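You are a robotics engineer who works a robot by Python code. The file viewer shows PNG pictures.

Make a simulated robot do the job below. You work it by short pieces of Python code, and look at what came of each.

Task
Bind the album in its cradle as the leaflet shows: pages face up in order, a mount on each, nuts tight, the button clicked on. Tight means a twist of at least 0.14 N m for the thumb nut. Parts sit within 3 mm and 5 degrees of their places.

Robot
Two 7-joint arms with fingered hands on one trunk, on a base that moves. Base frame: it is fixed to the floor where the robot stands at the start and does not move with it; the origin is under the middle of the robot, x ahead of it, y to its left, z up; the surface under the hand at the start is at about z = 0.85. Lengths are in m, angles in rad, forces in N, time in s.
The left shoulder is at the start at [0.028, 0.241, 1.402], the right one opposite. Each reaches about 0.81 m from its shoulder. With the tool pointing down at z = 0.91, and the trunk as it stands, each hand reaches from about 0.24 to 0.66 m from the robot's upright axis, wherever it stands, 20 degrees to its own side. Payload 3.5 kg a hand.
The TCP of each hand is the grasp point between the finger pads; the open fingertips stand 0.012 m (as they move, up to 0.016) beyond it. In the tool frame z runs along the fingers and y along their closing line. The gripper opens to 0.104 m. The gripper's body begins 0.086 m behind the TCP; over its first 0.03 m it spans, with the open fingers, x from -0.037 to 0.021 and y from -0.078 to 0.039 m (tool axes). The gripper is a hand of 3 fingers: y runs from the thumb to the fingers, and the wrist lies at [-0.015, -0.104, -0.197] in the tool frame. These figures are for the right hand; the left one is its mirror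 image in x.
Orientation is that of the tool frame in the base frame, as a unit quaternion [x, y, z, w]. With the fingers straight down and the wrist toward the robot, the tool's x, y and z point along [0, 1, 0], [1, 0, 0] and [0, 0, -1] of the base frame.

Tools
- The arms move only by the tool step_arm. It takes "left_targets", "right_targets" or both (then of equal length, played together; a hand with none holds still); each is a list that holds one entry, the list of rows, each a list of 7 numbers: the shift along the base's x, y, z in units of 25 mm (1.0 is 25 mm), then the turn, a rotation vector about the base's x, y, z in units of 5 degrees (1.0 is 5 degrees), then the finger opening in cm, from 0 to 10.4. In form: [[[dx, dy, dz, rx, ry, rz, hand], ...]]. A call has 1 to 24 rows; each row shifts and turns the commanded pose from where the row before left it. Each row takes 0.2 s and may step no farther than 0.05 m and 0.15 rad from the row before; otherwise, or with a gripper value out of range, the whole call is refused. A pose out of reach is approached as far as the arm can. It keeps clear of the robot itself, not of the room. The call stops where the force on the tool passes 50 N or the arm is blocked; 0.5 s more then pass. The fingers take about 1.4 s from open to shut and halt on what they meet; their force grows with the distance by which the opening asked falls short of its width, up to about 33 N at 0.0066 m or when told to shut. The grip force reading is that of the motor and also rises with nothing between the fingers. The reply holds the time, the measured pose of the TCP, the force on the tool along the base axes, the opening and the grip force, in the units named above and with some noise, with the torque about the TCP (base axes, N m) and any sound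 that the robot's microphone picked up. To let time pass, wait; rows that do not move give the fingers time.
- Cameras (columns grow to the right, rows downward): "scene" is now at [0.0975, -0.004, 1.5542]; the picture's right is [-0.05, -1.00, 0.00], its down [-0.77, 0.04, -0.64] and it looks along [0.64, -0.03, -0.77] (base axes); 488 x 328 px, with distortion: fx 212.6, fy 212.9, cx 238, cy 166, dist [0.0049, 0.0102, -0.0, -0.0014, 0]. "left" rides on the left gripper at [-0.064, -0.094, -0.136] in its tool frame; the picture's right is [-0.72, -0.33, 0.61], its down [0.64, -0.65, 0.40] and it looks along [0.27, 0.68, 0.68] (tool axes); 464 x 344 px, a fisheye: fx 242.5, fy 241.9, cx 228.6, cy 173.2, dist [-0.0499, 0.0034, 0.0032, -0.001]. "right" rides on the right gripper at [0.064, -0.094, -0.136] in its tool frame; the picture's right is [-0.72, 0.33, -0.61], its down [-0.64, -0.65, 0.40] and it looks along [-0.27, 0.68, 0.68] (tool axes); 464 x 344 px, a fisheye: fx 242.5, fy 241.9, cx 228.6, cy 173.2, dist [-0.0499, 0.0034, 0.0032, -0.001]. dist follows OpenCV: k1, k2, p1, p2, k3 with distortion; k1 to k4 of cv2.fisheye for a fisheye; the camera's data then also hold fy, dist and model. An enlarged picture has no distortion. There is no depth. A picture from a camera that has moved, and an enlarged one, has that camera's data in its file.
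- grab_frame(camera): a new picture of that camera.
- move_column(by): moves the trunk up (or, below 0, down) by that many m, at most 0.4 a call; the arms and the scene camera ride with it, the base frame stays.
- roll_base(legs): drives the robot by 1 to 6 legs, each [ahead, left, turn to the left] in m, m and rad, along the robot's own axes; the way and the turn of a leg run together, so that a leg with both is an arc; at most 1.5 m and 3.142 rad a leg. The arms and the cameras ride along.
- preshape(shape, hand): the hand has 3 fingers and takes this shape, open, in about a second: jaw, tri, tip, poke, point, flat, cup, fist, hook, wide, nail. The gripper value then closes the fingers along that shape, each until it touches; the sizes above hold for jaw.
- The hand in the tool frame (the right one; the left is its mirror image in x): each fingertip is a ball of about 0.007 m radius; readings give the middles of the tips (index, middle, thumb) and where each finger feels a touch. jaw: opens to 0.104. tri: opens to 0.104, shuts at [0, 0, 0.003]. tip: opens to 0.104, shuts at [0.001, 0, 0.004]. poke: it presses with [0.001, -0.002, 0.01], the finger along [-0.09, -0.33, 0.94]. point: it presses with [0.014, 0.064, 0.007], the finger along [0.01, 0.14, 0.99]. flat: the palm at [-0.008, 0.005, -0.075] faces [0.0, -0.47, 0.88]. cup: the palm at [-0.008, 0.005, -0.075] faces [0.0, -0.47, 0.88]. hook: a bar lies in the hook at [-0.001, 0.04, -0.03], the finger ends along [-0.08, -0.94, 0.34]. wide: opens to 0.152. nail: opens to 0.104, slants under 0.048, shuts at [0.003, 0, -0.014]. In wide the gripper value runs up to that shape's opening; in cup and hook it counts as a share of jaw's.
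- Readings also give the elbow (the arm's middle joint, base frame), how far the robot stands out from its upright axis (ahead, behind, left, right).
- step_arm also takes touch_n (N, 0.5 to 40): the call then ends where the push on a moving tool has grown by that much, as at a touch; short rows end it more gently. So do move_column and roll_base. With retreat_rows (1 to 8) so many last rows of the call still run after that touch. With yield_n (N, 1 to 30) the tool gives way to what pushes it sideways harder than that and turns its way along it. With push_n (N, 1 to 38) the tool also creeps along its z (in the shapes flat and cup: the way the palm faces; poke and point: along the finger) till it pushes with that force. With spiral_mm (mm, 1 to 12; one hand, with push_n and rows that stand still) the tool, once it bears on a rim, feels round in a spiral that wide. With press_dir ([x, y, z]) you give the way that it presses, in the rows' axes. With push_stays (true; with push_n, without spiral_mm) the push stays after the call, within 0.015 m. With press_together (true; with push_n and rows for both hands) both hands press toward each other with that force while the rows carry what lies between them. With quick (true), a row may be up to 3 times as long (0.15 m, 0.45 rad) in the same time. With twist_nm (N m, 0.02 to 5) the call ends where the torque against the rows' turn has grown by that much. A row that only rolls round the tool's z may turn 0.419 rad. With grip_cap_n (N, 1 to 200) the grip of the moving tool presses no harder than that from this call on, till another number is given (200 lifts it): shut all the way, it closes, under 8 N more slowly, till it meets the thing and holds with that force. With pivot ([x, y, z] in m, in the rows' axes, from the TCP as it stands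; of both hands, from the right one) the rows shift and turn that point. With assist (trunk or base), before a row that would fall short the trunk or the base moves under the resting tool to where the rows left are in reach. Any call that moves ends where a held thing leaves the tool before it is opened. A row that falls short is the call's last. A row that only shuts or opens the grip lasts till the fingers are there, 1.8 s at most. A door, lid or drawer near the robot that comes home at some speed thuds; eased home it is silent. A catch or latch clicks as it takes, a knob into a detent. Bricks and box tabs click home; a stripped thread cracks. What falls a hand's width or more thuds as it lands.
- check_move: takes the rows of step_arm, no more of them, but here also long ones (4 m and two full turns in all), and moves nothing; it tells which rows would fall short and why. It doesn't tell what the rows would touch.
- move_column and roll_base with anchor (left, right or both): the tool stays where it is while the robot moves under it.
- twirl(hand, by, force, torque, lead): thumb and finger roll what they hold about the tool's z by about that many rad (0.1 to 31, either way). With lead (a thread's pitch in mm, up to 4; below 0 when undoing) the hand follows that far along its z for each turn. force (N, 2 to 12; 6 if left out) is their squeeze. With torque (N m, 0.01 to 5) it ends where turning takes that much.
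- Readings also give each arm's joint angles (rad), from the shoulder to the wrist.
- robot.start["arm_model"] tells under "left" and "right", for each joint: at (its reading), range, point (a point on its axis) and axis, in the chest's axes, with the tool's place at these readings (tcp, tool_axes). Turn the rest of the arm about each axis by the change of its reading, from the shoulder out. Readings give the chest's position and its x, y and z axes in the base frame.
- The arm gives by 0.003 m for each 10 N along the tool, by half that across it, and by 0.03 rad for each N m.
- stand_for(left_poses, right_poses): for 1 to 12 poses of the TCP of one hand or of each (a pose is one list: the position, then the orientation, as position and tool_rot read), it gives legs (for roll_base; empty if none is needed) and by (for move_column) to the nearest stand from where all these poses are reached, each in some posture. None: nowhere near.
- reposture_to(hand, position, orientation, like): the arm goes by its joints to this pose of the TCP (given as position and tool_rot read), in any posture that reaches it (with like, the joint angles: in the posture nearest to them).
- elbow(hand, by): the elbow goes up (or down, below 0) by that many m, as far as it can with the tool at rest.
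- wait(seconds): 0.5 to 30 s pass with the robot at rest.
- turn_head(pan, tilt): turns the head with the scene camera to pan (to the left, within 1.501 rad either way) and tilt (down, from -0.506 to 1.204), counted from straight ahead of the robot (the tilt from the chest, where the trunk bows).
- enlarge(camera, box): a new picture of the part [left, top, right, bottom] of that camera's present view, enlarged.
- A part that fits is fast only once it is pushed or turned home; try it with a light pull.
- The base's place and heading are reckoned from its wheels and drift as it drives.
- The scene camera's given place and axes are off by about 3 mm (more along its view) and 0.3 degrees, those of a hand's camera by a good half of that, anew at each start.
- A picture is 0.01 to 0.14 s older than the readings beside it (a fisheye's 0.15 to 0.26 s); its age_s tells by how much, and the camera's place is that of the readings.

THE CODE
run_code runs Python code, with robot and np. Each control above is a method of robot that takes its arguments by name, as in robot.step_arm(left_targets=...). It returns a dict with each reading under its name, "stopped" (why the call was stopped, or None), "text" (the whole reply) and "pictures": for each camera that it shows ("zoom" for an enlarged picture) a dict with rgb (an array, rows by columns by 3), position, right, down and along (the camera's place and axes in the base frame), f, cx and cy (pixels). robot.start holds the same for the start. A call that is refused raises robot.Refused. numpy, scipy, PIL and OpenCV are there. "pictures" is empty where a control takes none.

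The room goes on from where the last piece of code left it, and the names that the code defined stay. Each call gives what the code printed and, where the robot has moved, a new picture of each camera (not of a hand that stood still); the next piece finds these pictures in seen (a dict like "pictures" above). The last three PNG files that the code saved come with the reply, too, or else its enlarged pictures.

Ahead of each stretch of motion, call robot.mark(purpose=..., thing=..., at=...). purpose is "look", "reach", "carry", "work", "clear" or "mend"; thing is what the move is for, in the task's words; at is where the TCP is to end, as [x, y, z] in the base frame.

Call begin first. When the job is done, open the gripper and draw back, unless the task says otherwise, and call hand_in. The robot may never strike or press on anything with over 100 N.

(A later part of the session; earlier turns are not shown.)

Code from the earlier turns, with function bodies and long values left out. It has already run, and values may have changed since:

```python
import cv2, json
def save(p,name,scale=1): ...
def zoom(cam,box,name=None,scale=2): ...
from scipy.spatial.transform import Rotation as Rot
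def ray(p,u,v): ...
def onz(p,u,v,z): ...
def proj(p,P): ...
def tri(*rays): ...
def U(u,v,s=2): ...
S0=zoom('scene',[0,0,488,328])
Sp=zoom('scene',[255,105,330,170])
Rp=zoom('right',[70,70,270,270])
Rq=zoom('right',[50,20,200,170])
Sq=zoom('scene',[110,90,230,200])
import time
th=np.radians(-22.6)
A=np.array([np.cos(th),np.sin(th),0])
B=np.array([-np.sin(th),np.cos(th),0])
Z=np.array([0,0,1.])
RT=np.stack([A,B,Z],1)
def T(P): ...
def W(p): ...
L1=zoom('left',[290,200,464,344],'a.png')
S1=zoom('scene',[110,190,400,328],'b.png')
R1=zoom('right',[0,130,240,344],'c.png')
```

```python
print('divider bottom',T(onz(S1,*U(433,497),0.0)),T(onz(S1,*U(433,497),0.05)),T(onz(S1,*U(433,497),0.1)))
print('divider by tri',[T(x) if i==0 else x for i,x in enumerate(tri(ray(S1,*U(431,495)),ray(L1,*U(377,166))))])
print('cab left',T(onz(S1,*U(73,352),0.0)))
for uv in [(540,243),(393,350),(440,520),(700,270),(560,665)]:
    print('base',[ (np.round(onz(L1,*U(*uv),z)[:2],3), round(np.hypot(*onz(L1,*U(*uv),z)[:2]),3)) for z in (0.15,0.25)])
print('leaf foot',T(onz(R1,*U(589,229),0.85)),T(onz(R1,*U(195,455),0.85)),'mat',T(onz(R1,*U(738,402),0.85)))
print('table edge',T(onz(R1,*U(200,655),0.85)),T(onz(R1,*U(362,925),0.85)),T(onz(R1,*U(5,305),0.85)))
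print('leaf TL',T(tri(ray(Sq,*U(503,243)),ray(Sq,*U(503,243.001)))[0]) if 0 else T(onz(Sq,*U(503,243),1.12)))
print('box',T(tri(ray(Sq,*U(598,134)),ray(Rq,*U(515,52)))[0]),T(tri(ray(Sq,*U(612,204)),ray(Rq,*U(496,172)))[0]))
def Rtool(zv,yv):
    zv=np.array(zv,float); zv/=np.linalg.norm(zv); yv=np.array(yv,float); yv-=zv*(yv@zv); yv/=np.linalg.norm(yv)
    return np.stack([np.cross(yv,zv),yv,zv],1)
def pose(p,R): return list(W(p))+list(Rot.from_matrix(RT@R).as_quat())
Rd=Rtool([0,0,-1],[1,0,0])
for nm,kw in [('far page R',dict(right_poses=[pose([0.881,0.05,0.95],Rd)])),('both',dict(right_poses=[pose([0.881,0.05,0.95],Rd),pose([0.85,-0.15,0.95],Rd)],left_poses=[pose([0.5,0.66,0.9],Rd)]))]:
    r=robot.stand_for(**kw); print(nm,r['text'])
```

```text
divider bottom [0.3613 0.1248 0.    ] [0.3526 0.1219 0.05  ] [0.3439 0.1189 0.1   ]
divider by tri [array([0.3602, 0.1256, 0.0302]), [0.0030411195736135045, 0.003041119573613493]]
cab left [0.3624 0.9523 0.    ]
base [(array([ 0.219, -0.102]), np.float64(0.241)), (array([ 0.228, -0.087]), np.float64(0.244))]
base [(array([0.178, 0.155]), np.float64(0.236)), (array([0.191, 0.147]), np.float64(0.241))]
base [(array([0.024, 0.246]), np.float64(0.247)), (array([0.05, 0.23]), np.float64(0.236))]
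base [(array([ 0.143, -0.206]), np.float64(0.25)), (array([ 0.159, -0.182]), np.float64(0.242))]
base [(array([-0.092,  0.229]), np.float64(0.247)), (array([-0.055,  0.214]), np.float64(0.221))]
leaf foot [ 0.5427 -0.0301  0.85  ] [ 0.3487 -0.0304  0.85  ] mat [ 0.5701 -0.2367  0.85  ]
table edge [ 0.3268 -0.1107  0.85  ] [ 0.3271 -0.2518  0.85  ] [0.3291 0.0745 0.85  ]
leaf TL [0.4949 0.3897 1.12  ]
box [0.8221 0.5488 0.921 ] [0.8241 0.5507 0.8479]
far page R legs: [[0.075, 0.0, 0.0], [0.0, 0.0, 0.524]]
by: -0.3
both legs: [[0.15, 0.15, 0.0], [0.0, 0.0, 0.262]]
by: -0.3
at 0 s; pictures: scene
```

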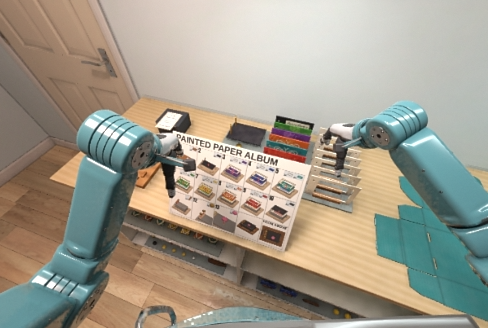

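```python
AM=robot.start['arm_model']
def rodr(ax,t):
    K=np.array([[0,-ax[2],ax[1]],[ax[2],0,-ax[0]],[-ax[1],ax[0],0]]); return np.eye(3)+np.sin(t)*K+(1-np.cos(t))*K@K
MOD={}
for h in ('left','right'):
    m=AM[h]; ax=np.array(m['axis'],float); ax/=np.linalg.norm(ax,axis=1)[:,None]
    Rt=Rot.from_matrix(np.array(m['tool_axes']).T).as_matrix()
    MOD[h]=dict(q0=np.array(m['at']),pt=np.array(m['point']),ax=ax,tcp=np.array(m['tcp']),R=Rt,lim=np.array(m['range']))
def fk(h,q):
    m=MOD[h]; R=np.eye(3); t=np.zeros(3); P=[];X=[]
    for i in range(7):
        P.append(R@m['pt'][i]+t); X.append(R@m['ax'][i])
        Ri=rodr(m['ax'][i],q[i]-m['q0'][i]); t=t+R@(m['pt'][i]-Ri@m['pt'][i]); R=R@Ri
    return R@m['tcp']+t,R@m['R'],np.array(P),np.array(X)
for h in MOD:
    p,R,P,X=fk(h,np.zeros(7)); print(h,p,'\n',R,'\n',P,'\n',X)
r0=robot.start
def probe(h,p,R):
    p0=np.array(r0[h+'_position']); R0=Rot.from_quat(r0[h+'_tool_rot'])
    row=list((np.array(p)-p0)/0.025)+list((Rot.from_matrix(R)*R0.inv()).as_rotvec()/np.radians(5))+[10.]
    return robot.check_move(**{h+'_targets':[[row]]})
Rdb=Rtool([0,0,-1],[1,0,0])
for x,z in [(0.7,0.95),(0.75,0.95),(0.8,0.95),(0.85,0.95),(0.9,0.95),(1.0,0.95),(0.8,0.75),(0.9,0.75),(1.0,0.75)]:
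    r=probe('right',[x,-0.24,z],Rdb); print(x,z,r['text'])
```

```text
left [-0.0153  0.2255 -0.8004] 
 [[ 0.0002  0.7986 -0.6018]
 [ 1.     -0.0001  0.0002]
 [ 0.0001 -0.6018 -0.7986]] 
 [[ 0.02    0.1735  0.    ]
 [ 0.02    0.2405  0.    ]
 [ 0.02    0.2405 -0.0905]
 [ 0.0487  0.2406 -0.3016]
 [ 0.02    0.2405 -0.3907]
 [ 0.02    0.2405 -0.58  ]
 [ 0.02    0.2405 -0.6349]] 
 [[ 0.     -1.      0.    ]
 [ 1.      0.     -0.0001]
 [ 0.0001 -0.      1.    ]
 [-0.0001 -1.      0.    ]
 [ 0.      0.0001  1.    ]
 [-0.0001 -1.     -0.    ]
 [-0.     -0.0001  1.    ]]
right [-0.0151 -0.2255 -0.8003] 
 [[-0.0001  0.7987 -0.6018]
 [ 1.      0.0001 -0.    ]
 [ 0.0001 -0.6018 -0.7987]] 
 [[ 0.02   -0.1735  0.    ]
 [ 0.02   -0.2405  0.    ]
 [ 0.02   -0.2405 -0.0905]
 [ 0.0488 -0.2405 -0.3016]
 [ 0.0201 -0.2405 -0.3907]
 [ 0.0201 -0.2405 -0.5799]
 [ 0.0201 -0.2405 -0.6349]] 
 [[ 0.     -1.      0.    ]
 [-1.      0.     -0.0001]
 [ 0.     -0.0001 -1.    ]
 [ 0.     -1.      0.    ]
 [ 0.0001 -0.0001 -1.    ]
 [ 0.0002 -1.     -0.    ]
 [ 0.0001  0.     -1.    ]]
0.7 0.95 right hand would fall short: row 1 (row 1: the arm is stretched; short by 0.042 m and 0.0 rad; the last pose is in reach with the trunk moved by -0.2 m; with assist the robot looks for a place from which the rows are in reach)
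right fingertips at the last pose, as now bent (base frame): [[0.758, -0.234, 0.946], [0.759, -0.251, 0.945], [0.641, -0.24, 0.948]]
0.75 0.95 right hand would fall short: row 1 (row 1: the arm is stretched; short by 0.089 m and 0.0 rad; the last pose is in reach with the trunk moved by -0.2 m; with assist the robot looks for a place from which the rows are in reach)
right fingertips at the last pose, as now bent (base frame): [[0.808, -0.234, 0.946], [0.809, -0.251, 0.945], [0.691, -0.24, 0.948]]
0.8 0.95 right hand would fall short: row 1 (row 1: the arm is stretched; short by 0.135 m and 0.0 rad; the last pose is in reach with the trunk moved by -0.35 m; with assist the robot looks for a place from which the rows are in reach)
right fingertips at the last pose, as now bent (base frame): [[0.858, -0.234, 0.946], [0.859, -0.251, 0.945], [0.741, -0.24, 0.948]]
0.85 0.95 right hand would fall short: row 1 (row 1: the arm is stretched; short by 0.182 m and 0.0 rad; no clear posture reaches the last pose from here; it does with the base 0.2 m ahead and 0.0 to the left and the trunk moved by -0.15; with assist the robot looks for a place from which the rows are in reach)
right fingertips at the last pose, as now bent (base frame): [[0.908, -0.234, 0.946], [0.909, -0.251, 0.945], [0.791, -0.24, 0.948]]
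0.9 0.95 right hand would fall short: row 1 (row 1: the arm is stretched; short by 0.229 m and 0.0 rad; no clear posture reaches the last pose from here; it does with the base 0.2 m ahead and 0.0 to the left and the trunk moved by -0.3; with assist the robot looks for a place from which the rows are in reach)
right fingertips at the last pose, as now bent (base frame): [[0.958, -0.234, 0.946], [0.959, -0.251, 0.945], [0.841, -0.24, 0.948]]
1.0 0.95 right hand would fall short: row 1 (row 1: the arm is stretched; short by 0.325 m and 0.0 rad; no clear posture reaches the last pose from here; it does with the base 0.3 m ahead and 0.0 to the left and the trunk moved by -0.3; with assist the robot looks for a place from which the rows are in reach)
right fingertips at the last pose, as now bent (base frame): [[1.058, -0.234, 0.946], [1.059, -0.251, 0.945], [0.941, -0.24, 0.948]]
0.8 0.75 right hand would fall short: row 1 (row 1: the arm is stretched; short by 0.238 m and 0.0 rad; the last pose is in reach with the trunk moved by -0.45 m; with assist the robot looks for a place from which the rows are in reach)
right fingertips at the last pose, as now bent (base frame): [[0.858, -0.234, 0.746], [0.859, -0.251, 0.745], [0.741, -0.24, 0.748]]
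0.9 0.75 right hand would fall short: row 1 (row 1: the arm is stretched; short by 0.32 m and 0.0 rad; no clear posture reaches the last pose from here; it does with the base 0.2 m ahead and 0.0 to the left and the trunk moved by -0.3; with assist the robot looks for a place from which the rows are in reach)
right fingertips at the last pose, as now bent (base frame): [[0.958, -0.234, 0.746], [0.959, -0.251, 0.745], [0.841, -0.24, 0.748]]
1.0 0.75 right hand would fall short: row 1 (row 1: the arm is stretched; short by 0.405 m and 0.0 rad; no clear posture reaches the last pose from here; it does with the base 0.3 m ahead and 0.0 to the left and the trunk moved by -0.3; with assist the robot looks for a place from which the rows are in reach)
right fingertips at the last pose, as now bent (base frame): [[1.058, -0.234, 0.746], [1.059, -0.251, 0.745], [0.941, -0.24, 0.748]]
at 0 s; pictures: scene
```

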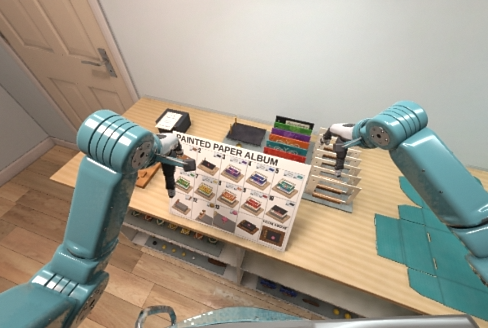

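```python
import re
def tb(x,z):
    t=probe('right',[x,-0.255,z],Rdb)['text']
    if 'fall short' not in t: return 0
    m=re.search(r'in reach with the trunk moved by (-?[\d.]+)',t)
    return float(m.group(1)) if m else None
t0=time.time()
for z in (1.35,1.2,1.05,0.95,0.85):
    print(z,[(round(x,2),tb(x,z)) for x in np.arange(0.66,0.88,0.02)])
print(time.time()-t0)
```

```text
1.35 [(np.float64(0.66), 0), (np.float64(0.68), 0), (np.float64(0.7), 0.05), (np.float64(0.72), None), (np.float64(0.74), None), (np.float64(0.76), None), (np.float64(0.78), None), (np.float64(0.8), None), (np.float64(0.82), None), (np.float64(0.84), None), (np.float64(0.86), None)]
1.2 [(np.float64(0.66), 0), (np.float64(0.68), 0), (np.float64(0.7), 0), (np.float64(0.72), -0.05), (np.float64(0.74), None), (np.float64(0.76), None), (np.float64(0.78), None), (np.float64(0.8), None), (np.float64(0.82), None), (np.float64(0.84), None), (np.float64(0.86), None)]
1.05 [(np.float64(0.66), 0), (np.float64(0.68), 0), (np.float64(0.7), -0.05), (np.float64(0.72), -0.1), (np.float64(0.74), -0.15), (np.float64(0.76), -0.25), (np.float64(0.78), None), (np.float64(0.8), None), (np.float64(0.82), None), (np.float64(0.84), None), (np.float64(0.86), None)]
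0.95 [(np.float64(0.66), -0.1), (np.float64(0.68), -0.15), (np.float64(0.7), -0.2), (np.float64(0.72), -0.25), (np.float64(0.74), -0.3), (np.float64(0.76), -0.25), (np.float64(0.78), -0.3), (np.float64(0.8), -0.4), (np.float64(0.82), None), (np.float64(0.84), None), (np.float64(0.86), None)]
0.85 [(np.float64(0.66), -0.2), (np.float64(0.68), -0.2), (np.float64(0.7), -0.25), (np.float64(0.72), -0.3), (np.float64(0.74), -0.3), (np.float64(0.76), -0.35), (np.float64(0.78), -0.4), (np.float64(0.8), -0.45), (np.float64(0.82), -0.4), (np.float64(0.84), -0.45), (np.float64(0.86), None)]
30.825237035751343
at 0 s; pictures: scene
```

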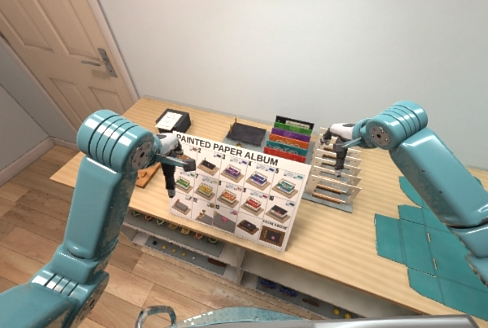

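```python
Ra=zoom('right',[85,150,175,240],'a.png')
Rb=zoom('right',[135,195,225,285],'b.png')
Sa=zoom('scene',[295,150,376,215],'c.png')
```

```text
at 0 s; pictures: a.png, b.png, c.png
```

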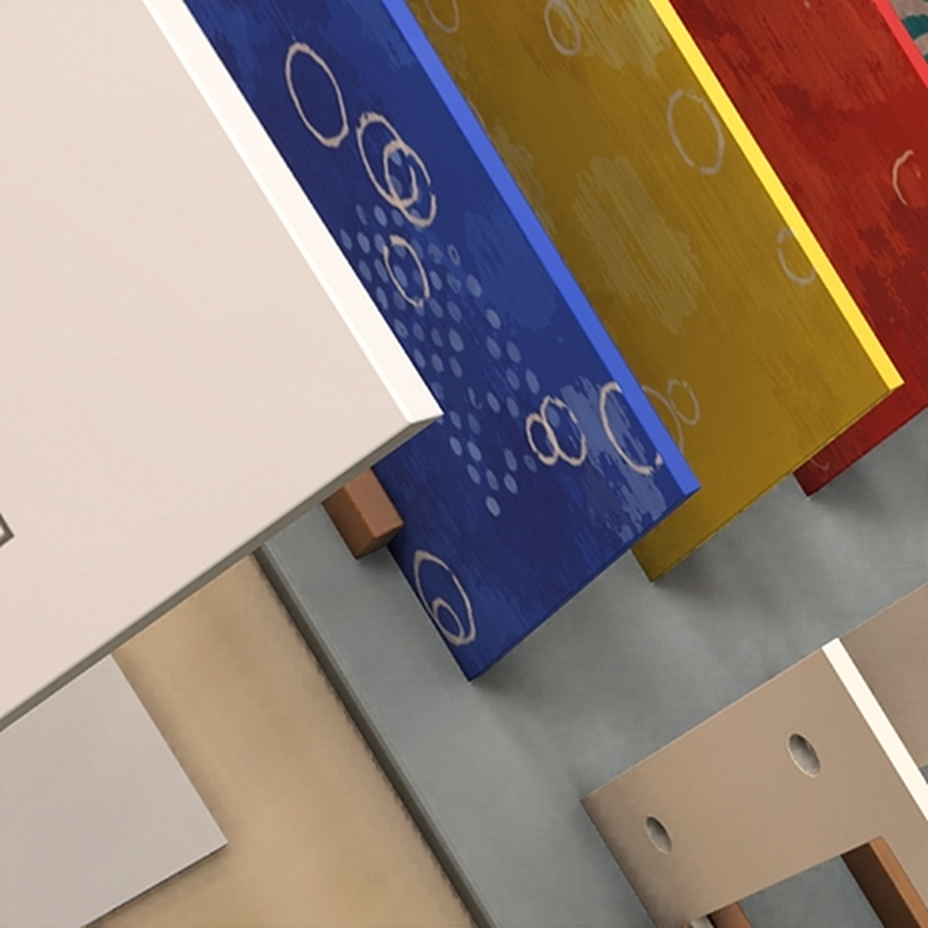

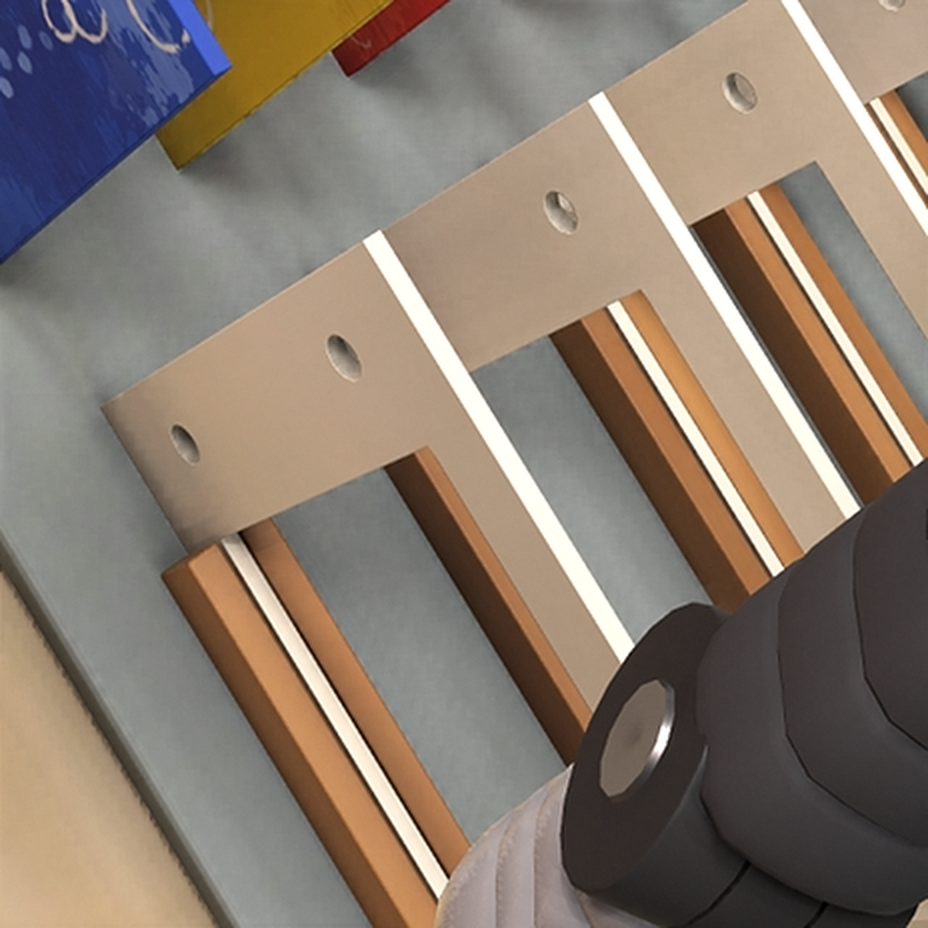

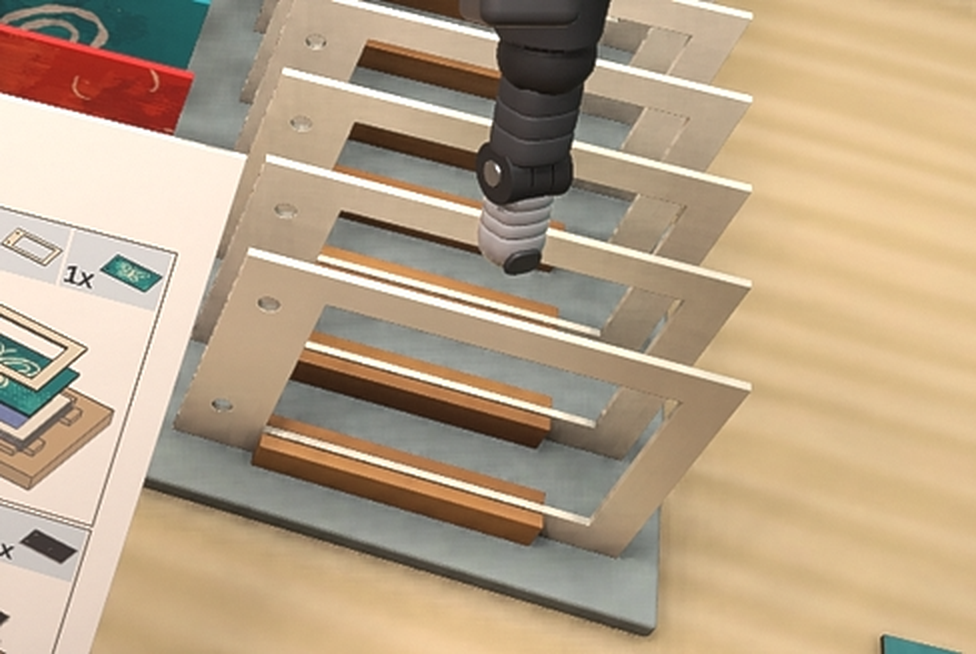

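```python
Rc=zoom('right',[60,50,140,130],'a.png')
Rd_=zoom('right',[110,30,190,110],'b.png')
Sb=zoom('scene',[210,105,291,160],'c.png')
```

```text
at 0 s; pictures: a.png, b.png, c.png
```

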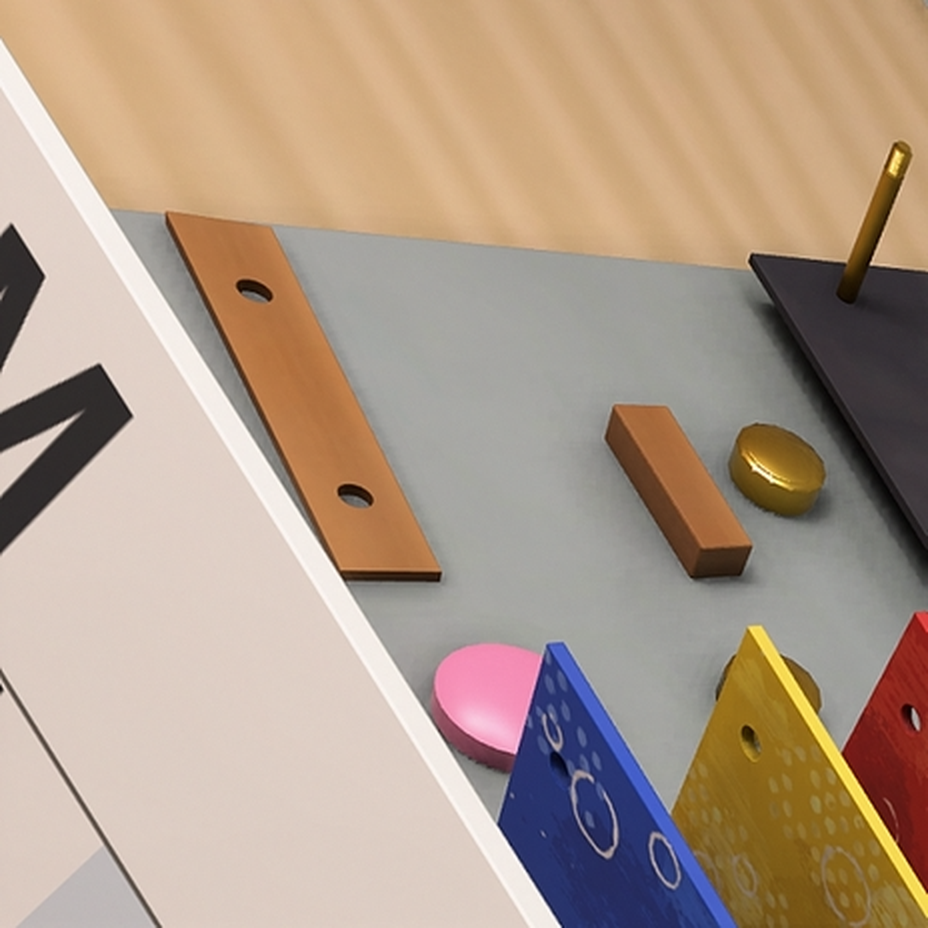

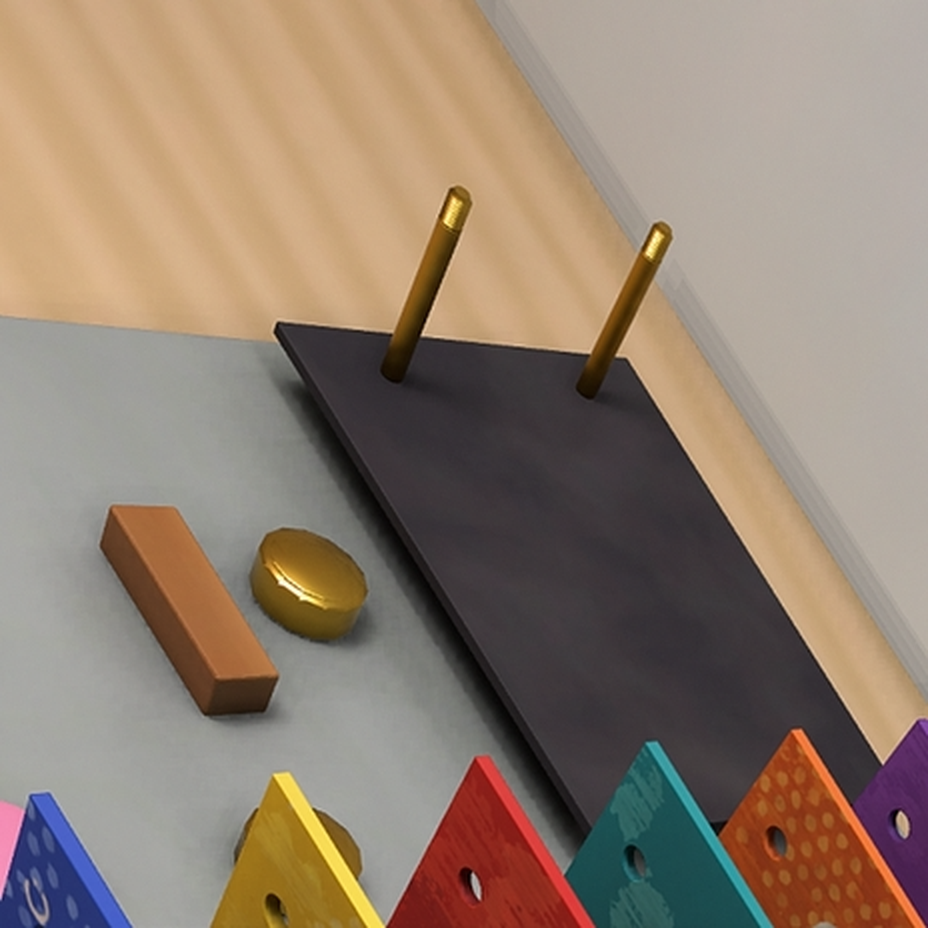

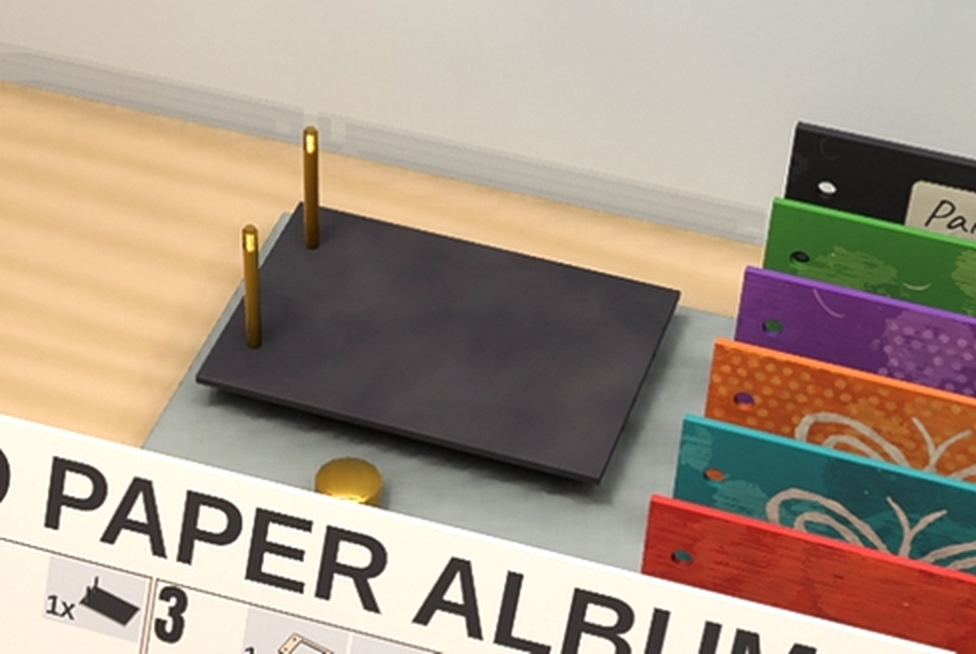

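```python
def t2(p1,a,p2,b):
    P,e=tri(ray(p1,*U(*a)),ray(p2,*U(*b))); return T(P),round(e[0]*1000,1)
def onplane(p,uv,P0,n,s=2):
    o,d=ray(p,*U(*uv,s)); return o+d*((P0-o)@n)/(d@n)
print('mount1 TL',t2(Sa,(249,256),Rb,(363,242)))
print('mount1 BL',t2(Sa,(174,428),Rb,(101,409)))
h1=t2(Sa,(268,304),Rb,(344,358));h2=t2(Sa,(222,405),Rb,(185,444)); print('holes',h1,h2)
print('win TL',t2(Sa,(326,305),Rb,(427,446)))
print('mount2 TL',t2(Sa,(265,161),Rb,(588,101)),'hole',t2(Sa,(285,211),Rb,(561,212)),'m3 hole',t2(Sa,(300,124),Rb,(739,92)))
P0=W(h1[0])
for n,uv in dict(TR=(750,391),BR=(619,558),winTR=(684,402),winBR=(589,525),h1l=(257,303),h1r=(280,306),rail_tl=(255,445),rail_tr=(541,517)).items(): print(n,T(onplane(Sa,uv,P0,A)))
print('hole dia',np.linalg.norm(onplane(Rb,(333,336),P0,A)-onplane(Rb,(355,380),P0,A)))
print('thick',onplane(Rb,(363,242),W([0,0,0.965]),Z)@A,onplane(Rb,(381,231),W([0,0,0.965]),Z)@A)
print('back cover FL',t2(Sb,(196,378),Rd_,(279,323)),'BL',t2(Sb,(299,203),Rd_,(628,359)))
print('post tips',t2(Sb,(249,227),Rd_,(459,187)),t2(Sb,(310,128),Rd_,(662,223)))
print('post feet',t2(Sb,(253,344),Rd_,(393,375)),t2(Sb,(311,245),Rd_,(587,392)))
print('nut1 top',t2(Sb,(348,477),Rd_,(313,565)))
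for n,uv in dict(FL=(196,378),FR=(600,478),BR=(680,292),BL=(299,203)).items(): print('cover',n,T(onz(Sb,*U(*uv),0.872)))
for n,uv,z in [('strip1',(167,212),.858),('strip2',(272,228),.858),('strip3',(440,572),.858),('strip4',(342,571),.858),('sh1',(254,290),.858),('sh2',(355,496),.858),('block1',(614,405),.865),('block2',(668,405),.865),('block3',(752,545),.865),('block4',(700,548),.865),('button',(497,688),.862),('nut2',(770,680),.864),('nut1',(780,455),.864)]:
    print(n,T(onz(Rc,*U(*uv),z)))
print('blue TR,BR',T(onz(Ra,*U(685,497),.965)),T(onz(Ra,*U(700,488),.965)),T(onz(Ra,*U(470,681),.855)), 'yellow',T(onz(Ra,*U(889,391),.965)),T(onz(Ra,*U(652,581),.855)))
print('blue TL',T(onz(Rc,*U(547,645),.965)),'yellow TL',T(onz(Rc,*U(749,628),.965)))
```

```text
mount1 TL (array([ 0.5949, -0.0576,  0.9669]), 0.3)
mount1 BL (array([ 0.5935, -0.0581,  0.86  ]), 0.6)
holes (array([ 0.5942, -0.0703,  0.9452]), 0.7) (array([ 0.5935, -0.0705,  0.8824]), 0.6)
win TL (array([ 0.5931, -0.0874,  0.9544]), 0.5)
mount2 TL (array([ 0.6409, -0.058 ,  0.9654]), 0.6) hole (array([ 0.6398, -0.0712,  0.9436]), 0.6) m3 hole (array([ 0.687 , -0.072 ,  0.9405]), 0.5)
TR [ 0.5942 -0.2188  0.9665]
BR [ 0.5942 -0.2198  0.8567]
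winTR [ 0.5942 -0.2041  0.9524]
winBR [ 0.5942 -0.2039  0.8714]
h1l [ 0.5942 -0.0661  0.9446]
h1r [ 0.5942 -0.0736  0.9462]
rail_tl [ 0.5942 -0.087   0.8629]
rail_tr [ 0.5942 -0.1884  0.8681]
hole dia 0.007460562126245111
thick 0.5957657537807423 0.5990035049255462
back cover FL (array([0.7725, 0.3361, 0.8722]), 0.3) BL (array([0.8886, 0.3355, 0.8713]), 0.4)
post tips (array([0.7952, 0.3207, 0.9337]), 0.2) (array([0.8598, 0.3197, 0.9336]), 0.2)
post feet (array([0.7987, 0.3221, 0.8717]), 0.0) (array([0.8639, 0.3212, 0.8715]), 0.1)
nut1 top (array([0.742 , 0.2619, 0.8692]), 0.8)
cover FL [0.7723 0.3361 0.872 ]
cover FR [0.772  0.1709 0.872 ]
cover BR [0.886  0.1695 0.872 ]
cover BL [0.8872 0.3351 0.872 ]
strip1 [0.6227 0.3475 0.858 ]
strip2 [0.6447 0.3452 0.858 ]
strip3 [0.6333 0.235  0.858 ]
strip4 [0.6118 0.237  0.858 ]
sh1 [0.6313 0.3239 0.858 ]
sh2 [0.6249 0.2592 0.858 ]
block1 [0.7018 0.2827 0.865 ]
block2 [0.718  0.2829 0.865 ]
block3 [0.7166 0.2325 0.865 ]
block4 [0.7005 0.2325 0.865 ]
button [0.6278 0.1964 0.862 ]
nut2 [0.6973 0.1875 0.864 ]
nut1 [0.7445 0.2654 0.864 ]
blue TR,BR [ 0.59   -0.0272  0.965 ] [ 0.5929 -0.027   0.965 ] [ 0.5897 -0.0276  0.855 ] yellow [ 0.6307 -0.0277  0.965 ] [ 0.6304 -0.0281  0.855 ]
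blue TL [0.5922 0.1358 0.965 ] yellow TL [0.6331 0.1352 0.965 ]
at 0 s; pictures: none, as the robot has not moved
```

```python
Lc=zoom('left',[90,130,290,330]); 
print('cradle',[T(onz(Lc,*U(*uv),z)) for uv,z in [((419,483),.866),((651,372),.85),((632,203),.866),((646,218),.85)]])
print('cradle',[T(onz(Sq,*U(*uv),z)) for uv,z in [((328,587),.85),((326,572),.866),((283,560),.866)]])
def chest(a,b,head,by):
    pit=0.0235+0.6*max(-by,0) if by<=0 else max(0,0.0235-0.3*by)
    Rz=Rot.from_euler('z',head).as_matrix(); R=Rz@Rot.from_euler('y',pit).as_matrix()
    return np.array([a,b,0])+Rz@np.array([0.404*np.sin(pit),0,1.403+by]),R     # table coords
def ik(h,p,R,q,n=60,elb=None):
    q=np.array(q,float); lim=MOD[h]['lim']
    for i in range(n):
        pp,RR,P,X=fk(h,q); e=np.r_[p-pp,0.3*Rot.from_matrix(R@RR.T).as_rotvec()]
        J=np.vstack([np.cross(X,pp-P).T,0.3*X.T])
        dq=J.T@np.linalg.solve(J@J.T+1e-5*np.eye(6),e)
        if elb is not None:
            Je=np.zeros((3,7)); Je[:,:3]=np.cross(X[:3],P[3]-P[:3]).T
            nv=np.linalg.svd(J)[2][-1]; g=Je@nv
            dq+=nv*np.clip((g@(elb-P[3]))/(g@g+1e-3),-.2,.2)*(i<n-8)
        dq*=min(1,0.4/(np.abs(dq).max()+1e-12)); q=np.clip(q+dq,lim[:,0],lim[:,1])
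        if np.abs(dq).max()<1e-5 and elb is None: break
    pp,RR,P,X=fk(h,q)
    return q,np.linalg.norm(p-pp)+0.3*np.linalg.norm(Rot.from_matrix(R@RR.T).as_rotvec())
WR={'right':np.array([-0.015,-0.104,-0.197]),'left':np.array([0.015,-0.104,-0.197])}
CAM={'right':np.array([0.064,-0.094,-0.136]),'left':np.array([-0.064,-0.094,-0.136])}
def dleaf(P):
    P=np.atleast_2d(P); e=np.array([0.15,0,0.27]); L=np.linalg.norm(e); e/=L
    o=np.array([0.349,0,0.85]); s=np.clip((P-o)@e,0,L); Q=o+s[:,None]*e; Q[:,1]=np.clip(P[:,1],-0.031,0.391)
    return np.linalg.norm(P-Q,axis=1)
def spheres(h,q,cp,cR):
    p,R,P,X=fk(h,q); S=[]
    for t in np.linspace(0,1,7): S.append((P[1]+t*(P[3]-P[1]),0.05))
    for t in np.linspace(0,1,8): S.append((P[3]+t*(P[5]-P[3]),0.05-0.012*t))
    for s in (-0.025,0.025): S.append((P[5]+s*X[5],0.04))
    S.append((P[6],0.04)); S.append((p+R@CAM[h],0.02)); S.append((p+R@np.array([0,-0.035,-0.105]),0.04))
    return np.array([cp+cR@s for s,_ in S]),np.array([r for _,r in S]),cp+cR@P[3]
def sols(h,p,R,st,angs=range(-30,181,15)):
    cp,cR=chest(*st); pc=cR.T@(np.array(p)-cp); Rc_=cR.T@R; sg=1 if h=='left' else -1
    sh=np.array([0.02,0.2405*sg,0]); w=pc+Rc_@WR[h]; d=np.linalg.norm(w-sh); out=[]
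    if d>0.578: return d,out
    ax=(w-sh)/d; dn=np.array([0,0,-1.])-ax*(-ax[2]); dn/=np.linalg.norm(dn); sd=np.cross(ax,dn)*sg
    for an in angs:
        el=sh+ax*d/2+np.sqrt(max(0.292**2-d*d/4,1e-4))*(np.cos(np.radians(an))*dn+np.sin(np.radians(an))*sd)
        q,e=ik(h,pc,Rc_,MOD[h]['q0'] if not out else out[-1][1],40,el)
        if e<1e-3:
            S,r,E=spheres(h,q,cp,cR); v=cR.T@(E-cp)-sh
            lim=MOD[h]['lim']
            out.append((round(np.degrees(np.arctan2(v@sd,v@dn))),q,(dleaf(S)-r).min(),np.minimum(q-lim[:,0],lim[:,1]-q).min(),E))
    return d,out
def show(nm,h,p,R,st):
    d,o=sols(h,p,R,st,range(0,151,30)); print(nm,'d=%.3f'%d,' '.join('[%d c%.0f m%.2f]'%(s[0],s[2]*1000,s[3]) for s in o))
def Rpick(phi): return Rtool([0,np.sin(np.radians(phi)),-np.cos(np.radians(phi))],[1,0,0])
for st in [(0.085,0.2,np.radians(35),-0.1),(0.085,0.25,np.radians(35),-0.12),(0.085,0.22,np.radians(25),-0.15)]:
    print(st)
    show('blue','right',[0.591,-0.01,0.95],Rpick(50),st)
    show('yellow','right',[0.632,-0.01,0.95],Rpick(40),st)
    show('purple','right',[0.798,-0.01,0.955],Rpick(0),st)
    show('cover','right',[0.881,-0.01,0.955],Rpick(0),st)
    show('m1','right',[0.595,-0.2,0.958],Rpick(0),st)
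    show('m7','right',[0.872,-0.2,0.958],Rpick(0),st)
    show('m7b','right',[0.872,-0.2,0.958],Rpick(-20),st)
    show('cradle lo','left',[0.5,0.68,0.875],Rpick(0),st)
    show('cradle hi','left',[0.5,0.68,0.95],Rpick(0),st)
```

```text
cradle [array([0.4101, 0.7711, 0.866 ]), array([0.4564, 0.5392, 0.85  ]), array([0.5898, 0.5438, 0.866 ]), array([0.5825, 0.5426, 0.85  ])]
cradle [array([0.4063, 0.5423, 0.85  ]), array([0.4087, 0.539 , 0.866 ]), array([0.4072, 0.5714, 0.866 ])]
(0.085, 0.2, np.float64(0.6108652381980153), -0.1)
blue d=0.382 [0 c24 m0.36] [30 c24 m0.59] [60 c24 m0.44] [90 c24 m0.12]
yellow d=0.381 [0 c20 m0.43] [30 c29 m0.60] [60 c29 m0.50] [90 c29 m0.13]
purple d=0.456 [0 c-46 m0.61] [30 c-3 m0.70] [60 c46 m0.89] [90 c87 m0.97] [117 c116 m0.00] [117 c116 m0.00]
cover d=0.535 [0 c-44 m0.83] [30 c-22 m0.91] [60 c36 m0.99] [90 c86 m0.99] [120 c123 m0.35] [134 c136 m0.00]
m1 d=0.365 [0 c58 m0.32] [30 c86 m0.53] [60 c86 m0.34]
m7 d=0.578 
m7b d=0.554 [0 c-19 m0.80] [30 c26 m0.80] [60 c71 m0.80] [90 c102 m0.80] [120 c125 m0.50] [136 c133 m0.00]
cradle lo d=0.537 [0 c207 m0.38] [30 c207 m0.62] [60 c207 m0.79] [90 c207 m0.86] [120 c207 m0.42] [143 c207 m0.00]
cradle hi d=0.509 [0 c214 m0.38] [30 c214 m0.66] [60 c214 m0.88] [90 c214 m0.96] [120 c214 m0.39]
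(0.085, 0.25, np.float64(0.6108652381980153), -0.12)
blue d=0.399 [0 c21 m0.24] [30 c24 m0.65] [60 c24 m0.41] [90 c24 m0.05]
yellow d=0.397 [0 c1 m0.32] [30 c29 m0.67] [60 c29 m0.45] [90 c29 m0.04]
purple d=0.456 [0 c-40 m0.55] [30 c-22 m0.68] [60 c23 m0.91] [90 c69 m0.97] [106 c90 m0.00] [106 c90 m0.00]
cover d=0.534 [0 c-34 m0.78] [30 c-50 m0.88] [60 c10 m0.99] [90 c67 m0.99] [120 c109 m0.24] [128 c119 m0.00]
m1 d=0.394 [0 c39 m0.28] [30 c86 m0.57] [60 c86 m0.30] [80 c86 m0.00] [80 c86 m0.00] [80 c86 m0.00]
m7 d=0.595 
m7b d=0.565 [0 c-25 m0.67] [30 c-1 m0.67] [60 c36 m0.67] [90 c70 m0.67] [120 c93 m0.50] [136 c102 m0.00]
cradle lo d=0.501 [0 c207 m0.33] [30 c207 m0.62] [60 c207 m0.83] [90 c207 m0.90] [120 c207 m0.38]
cradle hi d=0.474 [0 c214 m0.33] [30 c214 m0.64] [60 c214 m0.89] [90 c214 m0.97] [120 c214 m0.38]
(0.085, 0.22, np.float64(0.4363323129985824), -0.15)
blue d=0.364 [0 c24 m0.33] [30 c24 m0.52] [60 c24 m0.52] [90 c24 m0.11]
yellow d=0.370 [0 c19 m0.36] [30 c29 m0.54] [60 c29 m0.54] [90 c29 m0.16] [96 c29 m0.00] [96 c29 m0.00]
purple d=0.462 [0 c-49 m0.51] [30 c4 m0.61] [60 c43 m0.81] [90 c76 m1.00] [120 c105 m0.00] [120 c105 m0.00]
cover d=0.543 [0 c-34 m0.77] [30 c-25 m0.84] [60 c20 m0.91] [90 c60 m0.91] [120 c93 m0.30]
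m1 d=0.359 [0 c50 m0.21] [30 c86 m0.50] [60 c86 m0.41] [82 c86 m0.00] [82 c86 m0.00] [82 c86 m0.00]
m7 d=0.584 
m7b d=0.560 [0 c-17 m0.73] [30 c22 m0.73] [60 c55 m0.73] [90 c80 m0.73] [120 c97 m0.32] [134 c102 m0.00]
cradle lo d=0.457 [0 c207 m0.47] [30 c207 m0.77] [60 c207 m0.98] [90 c207 m0.98] [120 c207 m0.31]
cradle hi d=0.434 [0 c214 m0.38] [30 c214 m0.57] [60 c214 m0.85] [90 c214 m0.85] [120 c214 m0.24]
at 0 s; pictures: 099_zoom.png
```

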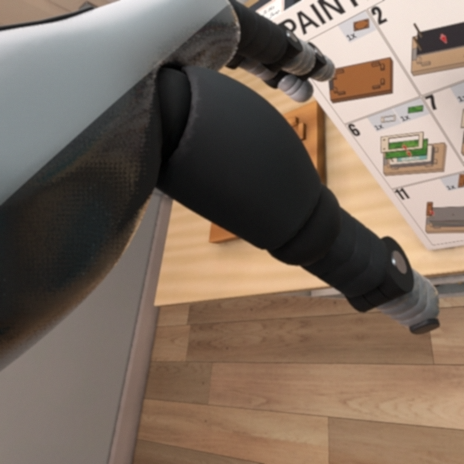

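```python
for st in [(0.085,0.33,np.radians(-45),-0.1),(0.085,0.28,np.radians(-35),-0.1),(0.085,0.25,np.radians(-40),-0.08),(0.085,0.25,np.radians(-30),-0.12)]:
    print(st)
    show('back','left',[0.829,0.275,0.872],Rpick(0),st)
    show('back hi','left',[0.829,0.275,0.97],Rpick(0),st)
    show('via','left',[0.72,0.5,1.0],Rpick(0),st)
    show('cradle lo','left',[0.5,0.68,0.875],Rpick(0),st)
    show('cradle hi','left',[0.5,0.68,0.98],Rpick(0),st)
def swivel(h,q):
    p,R,P,X=fk(h,q); sg=1 if h=='left' else -1; sh=P[1]; ax=P[5]-sh; ax/=np.linalg.norm(ax)
    dn=np.array([0,0,-1.])-ax*(-ax[2]); dn/=np.linalg.norm(dn); sd=np.cross(ax,dn)*sg; v=P[3]-sh
    return np.degrees(np.arctan2(v@sd,v@dn))
print([swivel(h,MOD[h]['q0']) for h in MOD])
```

```text
(0.085, 0.33, np.float64(-0.7853981633974483), -0.1)
back d=0.520 [0 c-43 m0.63] [30 c15 m0.87] [60 c48 m0.93] [90 c80 m1.07] [120 c104 m0.45] [141 c116 m0.00]
back hi d=0.484 [0 c-43 m0.60] [30 c22 m0.58] [60 c78 m0.69] [90 c123 m0.89] [120 c155 m0.25] [131 c164 m0.00]
via d=0.344 [0 c62 m0.29] [30 c116 m0.42] [60 c116 m0.43] [89 c116 m0.00] [89 c116 m0.00] [89 c116 m0.00]
cradle lo d=0.343 [0 c112 m0.24] [30 c207 m0.19] [60 c207 m0.30]
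cradle hi d=0.283 [0 c121 m0.08] [30 c219 m0.19] [60 c219 m0.19]
(0.085, 0.28, np.float64(-0.6108652381980153), -0.1)
back d=0.537 [0 c-37 m0.58] [30 c-8 m0.82] [60 c21 m0.97] [90 c53 m0.97] [120 c81 m0.46] [143 c96 m0.00]
back hi d=0.502 [0 c-42 m0.59] [30 c-0 m0.65] [60 c56 m0.76] [90 c105 m0.95] [120 c141 m0.33] [136 c153 m0.00]
via d=0.371 [0 c55 m0.33] [30 c116 m0.47] [60 c116 m0.55] [90 c116 m0.28] [95 c116 m0.00] [95 c116 m0.00]
cradle lo d=0.362 [0 c126 m0.33] [30 c207 m0.37] [60 c207 m0.35] [90 c207 m0.00]
cradle hi d=0.307 [0 c134 m0.12] [30 c219 m0.28] [60 c219 m0.24]
(0.085, 0.25, np.float64(-0.6981317007977318), -0.08)
back d=0.527 [0 c-33 m0.65] [30 c-20 m0.90] [60 c13 m1.05] [90 c54 m1.05] [120 c91 m0.51] [143 c110 m0.00]
back hi d=0.487 [0 c-36 m0.67] [30 c-13 m0.68] [60 c51 m0.79] [90 c107 m0.99] [120 c149 m0.28] [132 c160 m0.00]
via d=0.378 [0 c35 m0.39] [30 c104 m0.55] [60 c116 m0.58] [90 c116 m0.05] [92 c116 m0.00] [92 c116 m0.00]
cradle lo d=0.402 [0 c108 m0.42] [30 c207 m0.38] [60 c207 m0.37] [90 c207 m0.03]
cradle hi d=0.347 [0 c116 m0.16] [30 c219 m0.45] [60 c219 m0.25]
(0.085, 0.25, np.float64(-0.5235987755982988), -0.12)
back d=0.533 [0 c-42 m0.56] [30 c-14 m0.80] [60 c14 m0.99] [90 c43 m1.00] [120 c71 m0.43] [142 c89 m0.00]
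back hi d=0.502 [0 c-47 m0.57] [30 c-7 m0.63] [60 c43 m0.75] [90 c93 m0.95] [120 c130 m0.32] [136 c144 m0.00]
via d=0.380 [0 c45 m0.29] [30 c113 m0.44] [60 c116 m0.59] [90 c116 m0.37] [94 c116 m0.00] [94 c116 m0.00]
cradle lo d=0.366 [0 c122 m0.41] [30 c207 m0.50] [60 c207 m0.35]
cradle hi d=0.318 [0 c136 m0.08] [30 c219 m0.33] [60 c219 m0.24]
[np.float64(19.85724388307874), np.float64(46.46454996125778)]
at 0 s; pictures: none, as the robot has not moved
```

```python
def Ry(t): c,s=np.cos(t),np.sin(t); return np.array([[c,0,s],[0,1,0],[-s,0,c]])
def Rz(t): c,s=np.cos(t),np.sin(t); return np.array([[c,-s,0],[s,c,0],[0,0,1]])
def Rx(t): c,s=np.cos(t),np.sin(t); return np.array([[1,0,0],[0,c,-s],[0,s,c]])
for h in MOD:
    p,R,P,X=fk(h,np.zeros(7)); MOD[h].update(Rz0=R,sh=P[1],u=P[3]-P[1],f=P[5]-P[3],wr=R.T@(P[5]-p))
def aik(h,p,R,sw,flip=False):
    m=MOD[h]; sg=1 if h=='left' else -1
    w=p+R@m['wr']-m['sh']; d=np.linalg.norm(w); u=m['u']; f=m['f']; lu=np.linalg.norm(u); lf=np.linalg.norm(f)
    c=(d*d-lu*lu-lf*lf)/(2*lu*lf)
    if abs(c)>1: return None
    q4=np.arccos(c)+np.arccos(u@f/lu/lf); w0=u+Ry(-q4)@f
    a0=w0/np.linalg.norm(w0); e0=u-a0*(u@a0); e0/=np.linalg.norm(e0)
    ax=w/d; dn=np.array([0,0,-1.])+ax*ax[2]; dn/=np.linalg.norm(dn); sd=np.cross(ax,dn)*sg
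    e=np.cos(np.radians(sw))*dn+np.sin(np.radians(sw))*sd
    Rs=np.stack([ax,e,np.cross(ax,e)],1)@np.stack([a0,e0,np.cross(a0,e0)],0)
    b=np.arcsin(np.clip(-Rs[1,2],-1,1)); a=np.arctan2(Rs[0,2],Rs[2,2]); c=np.arctan2(Rs[1,0],Rs[1,1])
    M=(Rs@Ry(-q4)).T@R@m['Rz0'].T
    be=np.arccos(np.clip(M[2,2],-1,1)); al=np.arctan2(M[1,2],M[0,2]); ga=np.arctan2(M[2,1],-M[2,0])
    if flip: be=-be; al=(al+2*np.pi)%(2*np.pi)-np.pi; ga=(ga+2*np.pi)%(2*np.pi)-np.pi
    return np.array([-a,b*sg,c*sg,q4,al*sg,-be,ga*sg])
for h in MOD:
    p,R,_,_=fk(h,MOD[h]['q0']); print(aik(h,p,R,swivel(h,MOD[h]['q0']))-MOD[h]['q0'])
def qfor(h,p,R,st,sw):
    cp,cR=chest(*st); return aik(h,cR.T@(np.array(p)-cp),cR.T@R,sw)
def marg(h,q): lim=MOD[h]['lim']; return np.minimum(q-lim[:,0],lim[:,1]-q).min()
def clr(h,q,st):
    S,r,E=spheres(h,q,*chest(*st)); return (dleaf(S)-r).min()
# sheet frame: u to the holes, v to the top edge, n out of the face; columns (u,v,n) are left-handed in this order so use (v,u,n)
def sheet_hands(c,Rs,phi,ur=-0.066,vr=0.045,ul=0.012):
    v,u,n=Rs.T; ph=np.radians(phi)
    return (c+ur*u+vr*v,Rtool(-np.cos(ph)*v+np.sin(ph)*u,-n)),(c+ul*u,Rtool(-n,v))
S2=(0.085,0.2,np.radians(35),-0.1)
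for st in [S2,(0.085,0.19,np.radians(35),-0.13),(0.085,0.2,np.radians(30),-0.13),(0.09,0.2,np.radians(40),-0.12)]:
  print(st)
  for nm,h,p,phi,sw in [('blue','right',[0.591,-0.012,0.952],50,65),('yellow','right',[0.632,-0.012,0.952],45,65),('red','right',[0.674,-0.012,0.952],45,65),('teal','right',[0.715,-0.012,0.952],30,65),('teal','right',[0.715,-0.012,0.952],0,65),('orange','right',[0.756,-0.012,0.952],30,65),('purple','right',[0.798,-0.012,0.955],30,65),('green','right',[0.839,-0.012,0.955],30,65),('cover','right',[0.881,-0.012,0.955],20,65),('m1','right',[0.595,-0.2,0.958],0,65),('m7','right',[0.872,-0.195,0.958],0,65),('cr','left',[0.498,0.67,0.875],0,50)]:
    q=qfor(h,p,Rpick(phi),st,sw); print('  ',nm,phi,None if q is None else (np.round(q,2),round(marg(h,q),2),round(clr(h,q,st)*1000)))
```

```text
[-0.0001 -0.     -0.0001  0.     -0.0001  0.0001  0.0003]
[-0.0001  0.0001  0.      0.0002 -0.0002 -0.      0.0002]
(0.085, 0.2, np.float64(0.6108652381980153), -0.1)
   blue 50 (array([-0.77,  0.49,  0.77,  1.91,  1.7 , -0.72,  0.04]), np.float64(0.39), 26)
   yellow 45 (array([-0.7 ,  0.63,  0.72,  1.86,  1.56, -0.69,  0.19]), np.float64(0.45), 37)
   red 45 (array([-0.6 ,  0.75,  0.65,  1.72,  1.61, -0.68,  0.18]), np.float64(0.55), 71)
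   teal 30 (array([-0.48,  0.89,  0.56,  1.73,  1.2 , -0.76,  0.49]), np.float64(0.67), 81)
   teal 0 (array([-0.3 ,  0.99,  0.32,  1.92,  0.57, -1.17,  0.81]), np.float64(0.6), 29)
   orange 30 (array([-0.31,  0.97,  0.42,  1.55,  1.27, -0.74,  0.42]), np.float64(0.84), 87)
   purple 30 (array([-0.08,  1.04,  0.23,  1.34,  1.37, -0.74,  0.33]), np.float64(1.07), 87)
   green 30 (array([ 0.24,  1.08, -0.04,  1.09,  1.49, -0.73,  0.18]), np.float64(1.05), 76)
   cover 20 (array([ 0.64,  1.06, -0.41,  0.86,  1.35, -0.76,  0.18]), np.float64(0.83), 55)
   m1 0 (array([-0.88,  0.55,  1.06,  1.99,  0.96, -1.  ,  0.14]), np.float64(0.27), 86)
   m7 0 (array([ 0.73,  1.15, -0.4 ,  0.51,  1.33, -0.79, -0.28]), np.float64(0.48), 81)
   cr 0 (array([ 0.87,  0.35, -0.83,  1.06,  0.88, -0.87, -0.2 ]), np.float64(0.75), 197)
(0.085, 0.19, np.float64(0.6108652381980153), -0.13)
   blue 50 (array([-0.81,  0.5 ,  0.83,  2.02,  1.66, -0.72,  0.16]), np.float64(0.34), 26)
   yellow 45 (array([-0.75,  0.64,  0.79,  1.96,  1.52, -0.71,  0.31]), np.float64(0.4), 37)
   red 45 (array([-0.65,  0.76,  0.73,  1.83,  1.56, -0.69,  0.31]), np.float64(0.5), 71)
   teal 30 (array([-0.53,  0.92,  0.64,  1.82,  1.18, -0.8 ,  0.58]), np.float64(0.62), 83)
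   teal 0 (array([-0.31,  1.04,  0.38,  2.  ,  0.62, -1.25,  0.85]), np.float64(0.52), 32)
   orange 30 (array([-0.37,  1.01,  0.51,  1.65,  1.25, -0.79,  0.52]), np.float64(0.79), 93)
   purple 30 (array([-0.14,  1.08,  0.32,  1.45,  1.33, -0.78,  0.43]), np.float64(1.02), 96)
   green 30 (array([ 0.18,  1.12,  0.04,  1.21,  1.44, -0.77,  0.31]), np.float64(1.18), 87)
   cover 20 (array([ 0.61,  1.12, -0.36,  1.01,  1.29, -0.81,  0.3 ]), np.float64(0.97), 55)
   m1 0 (array([-0.92,  0.56,  1.14,  2.07,  1.  , -1.05,  0.19]), np.float64(0.23), 86)
   m7 0 (array([ 0.55,  1.22, -0.22,  0.75,  1.24, -0.86, -0.11]), np.float64(0.71), 83)
   cr 0 (array([ 0.9 ,  0.4 , -0.81,  1.17,  0.88, -0.96, -0.16]), np.float64(0.8), 197)
(0.085, 0.2, np.float64(0.5235987755982988), -0.13)
   blue 50 (array([-0.74,  0.62,  0.73,  2.  ,  1.64, -0.7 ,  0.2 ]), np.float64(0.41), 26)
   yellow 45 (array([-0.66,  0.75,  0.68,  1.93,  1.51, -0.7 ,  0.34]), np.float64(0.49), 37)
   red 45 (array([-0.53,  0.86,  0.59,  1.79,  1.55, -0.69,  0.32]), np.float64(0.62), 71)
   teal 30 (array([-0.35,  0.99,  0.45,  1.77,  1.18, -0.8 ,  0.59]), np.float64(0.74), 83)
   teal 0 (array([-0.06,  1.07,  0.13,  1.94,  0.63, -1.24,  0.84]), np.float64(0.58), 31)
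   orange 30 (array([-0.13,  1.06,  0.27,  1.59,  1.25, -0.79,  0.52]), np.float64(0.92), 93)
   purple 30 (array([ 0.15,  1.1 ,  0.02,  1.38,  1.34, -0.78,  0.42]), np.float64(1.13), 94)
   green 30 (array([ 0.49,  1.1 , -0.27,  1.13,  1.46, -0.77,  0.27]), np.float64(1.09), 83)
   cover 20 (array([ 0.88,  1.03, -0.62,  0.89,  1.33, -0.8 ,  0.24]), np.float64(0.85), 53)
   m1 0 (array([-0.87,  0.68,  1.06,  2.05,  0.98, -1.06,  0.23]), np.float64(0.29), 86)
   m7 0 (array([ 0.94,  1.12, -0.61,  0.59,  1.29, -0.84, -0.19]), np.float64(0.55), 78)
   cr 0 (array([ 0.79,  0.51, -0.72,  1.33,  0.83, -0.99, -0.07]), np.float64(0.91), 197)
(0.09, 0.2, np.float64(0.6981317007977318), -0.12)
   blue 50 (array([-0.85,  0.36,  0.93,  1.97,  1.75, -0.79,  0.02]), np.float64(0.31), 26)
   yellow 45 (array([-0.81,  0.5 ,  0.91,  1.93,  1.62, -0.75,  0.16]), np.float64(0.34), 37)
   red 45 (array([-0.75,  0.64,  0.86,  1.8 ,  1.65, -0.73,  0.17]), np.float64(0.41), 71)
   teal 30 (array([-0.68,  0.79,  0.81,  1.82,  1.25, -0.8 ,  0.47]), np.float64(0.47), 79)
   teal 0 (array([-0.56,  0.92,  0.64,  2.03,  0.62, -1.2 ,  0.79]), np.float64(0.49), 27)
   orange 30 (array([-0.57,  0.9 ,  0.72,  1.65,  1.3 , -0.78,  0.42]), np.float64(0.59), 85)
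   purple 30 (array([-0.4 ,  1.01,  0.6 ,  1.46,  1.38, -0.78,  0.35]), np.float64(0.75), 86)
   green 30 (array([-0.16,  1.09,  0.39,  1.24,  1.48, -0.77,  0.23]), np.float64(0.99), 77)
   cover 20 (array([ 0.22,  1.15,  0.03,  1.06,  1.31, -0.81,  0.26]), np.float64(1.03), 49)
   m1 0 (array([-0.96,  0.42,  1.22,  2.02,  1.06, -1.02,  0.06]), np.float64(0.2), 86)
   m7 0 (array([ 0.12,  1.24,  0.22,  0.76,  1.27, -0.85, -0.18]), np.float64(0.72), 74)
   cr 0 (array([ 0.95,  0.27, -0.89,  1.03,  0.9 , -0.91, -0.21]), np.float64(0.67), 197)
at 0 s; pictures: none, as the robot has not moved
```

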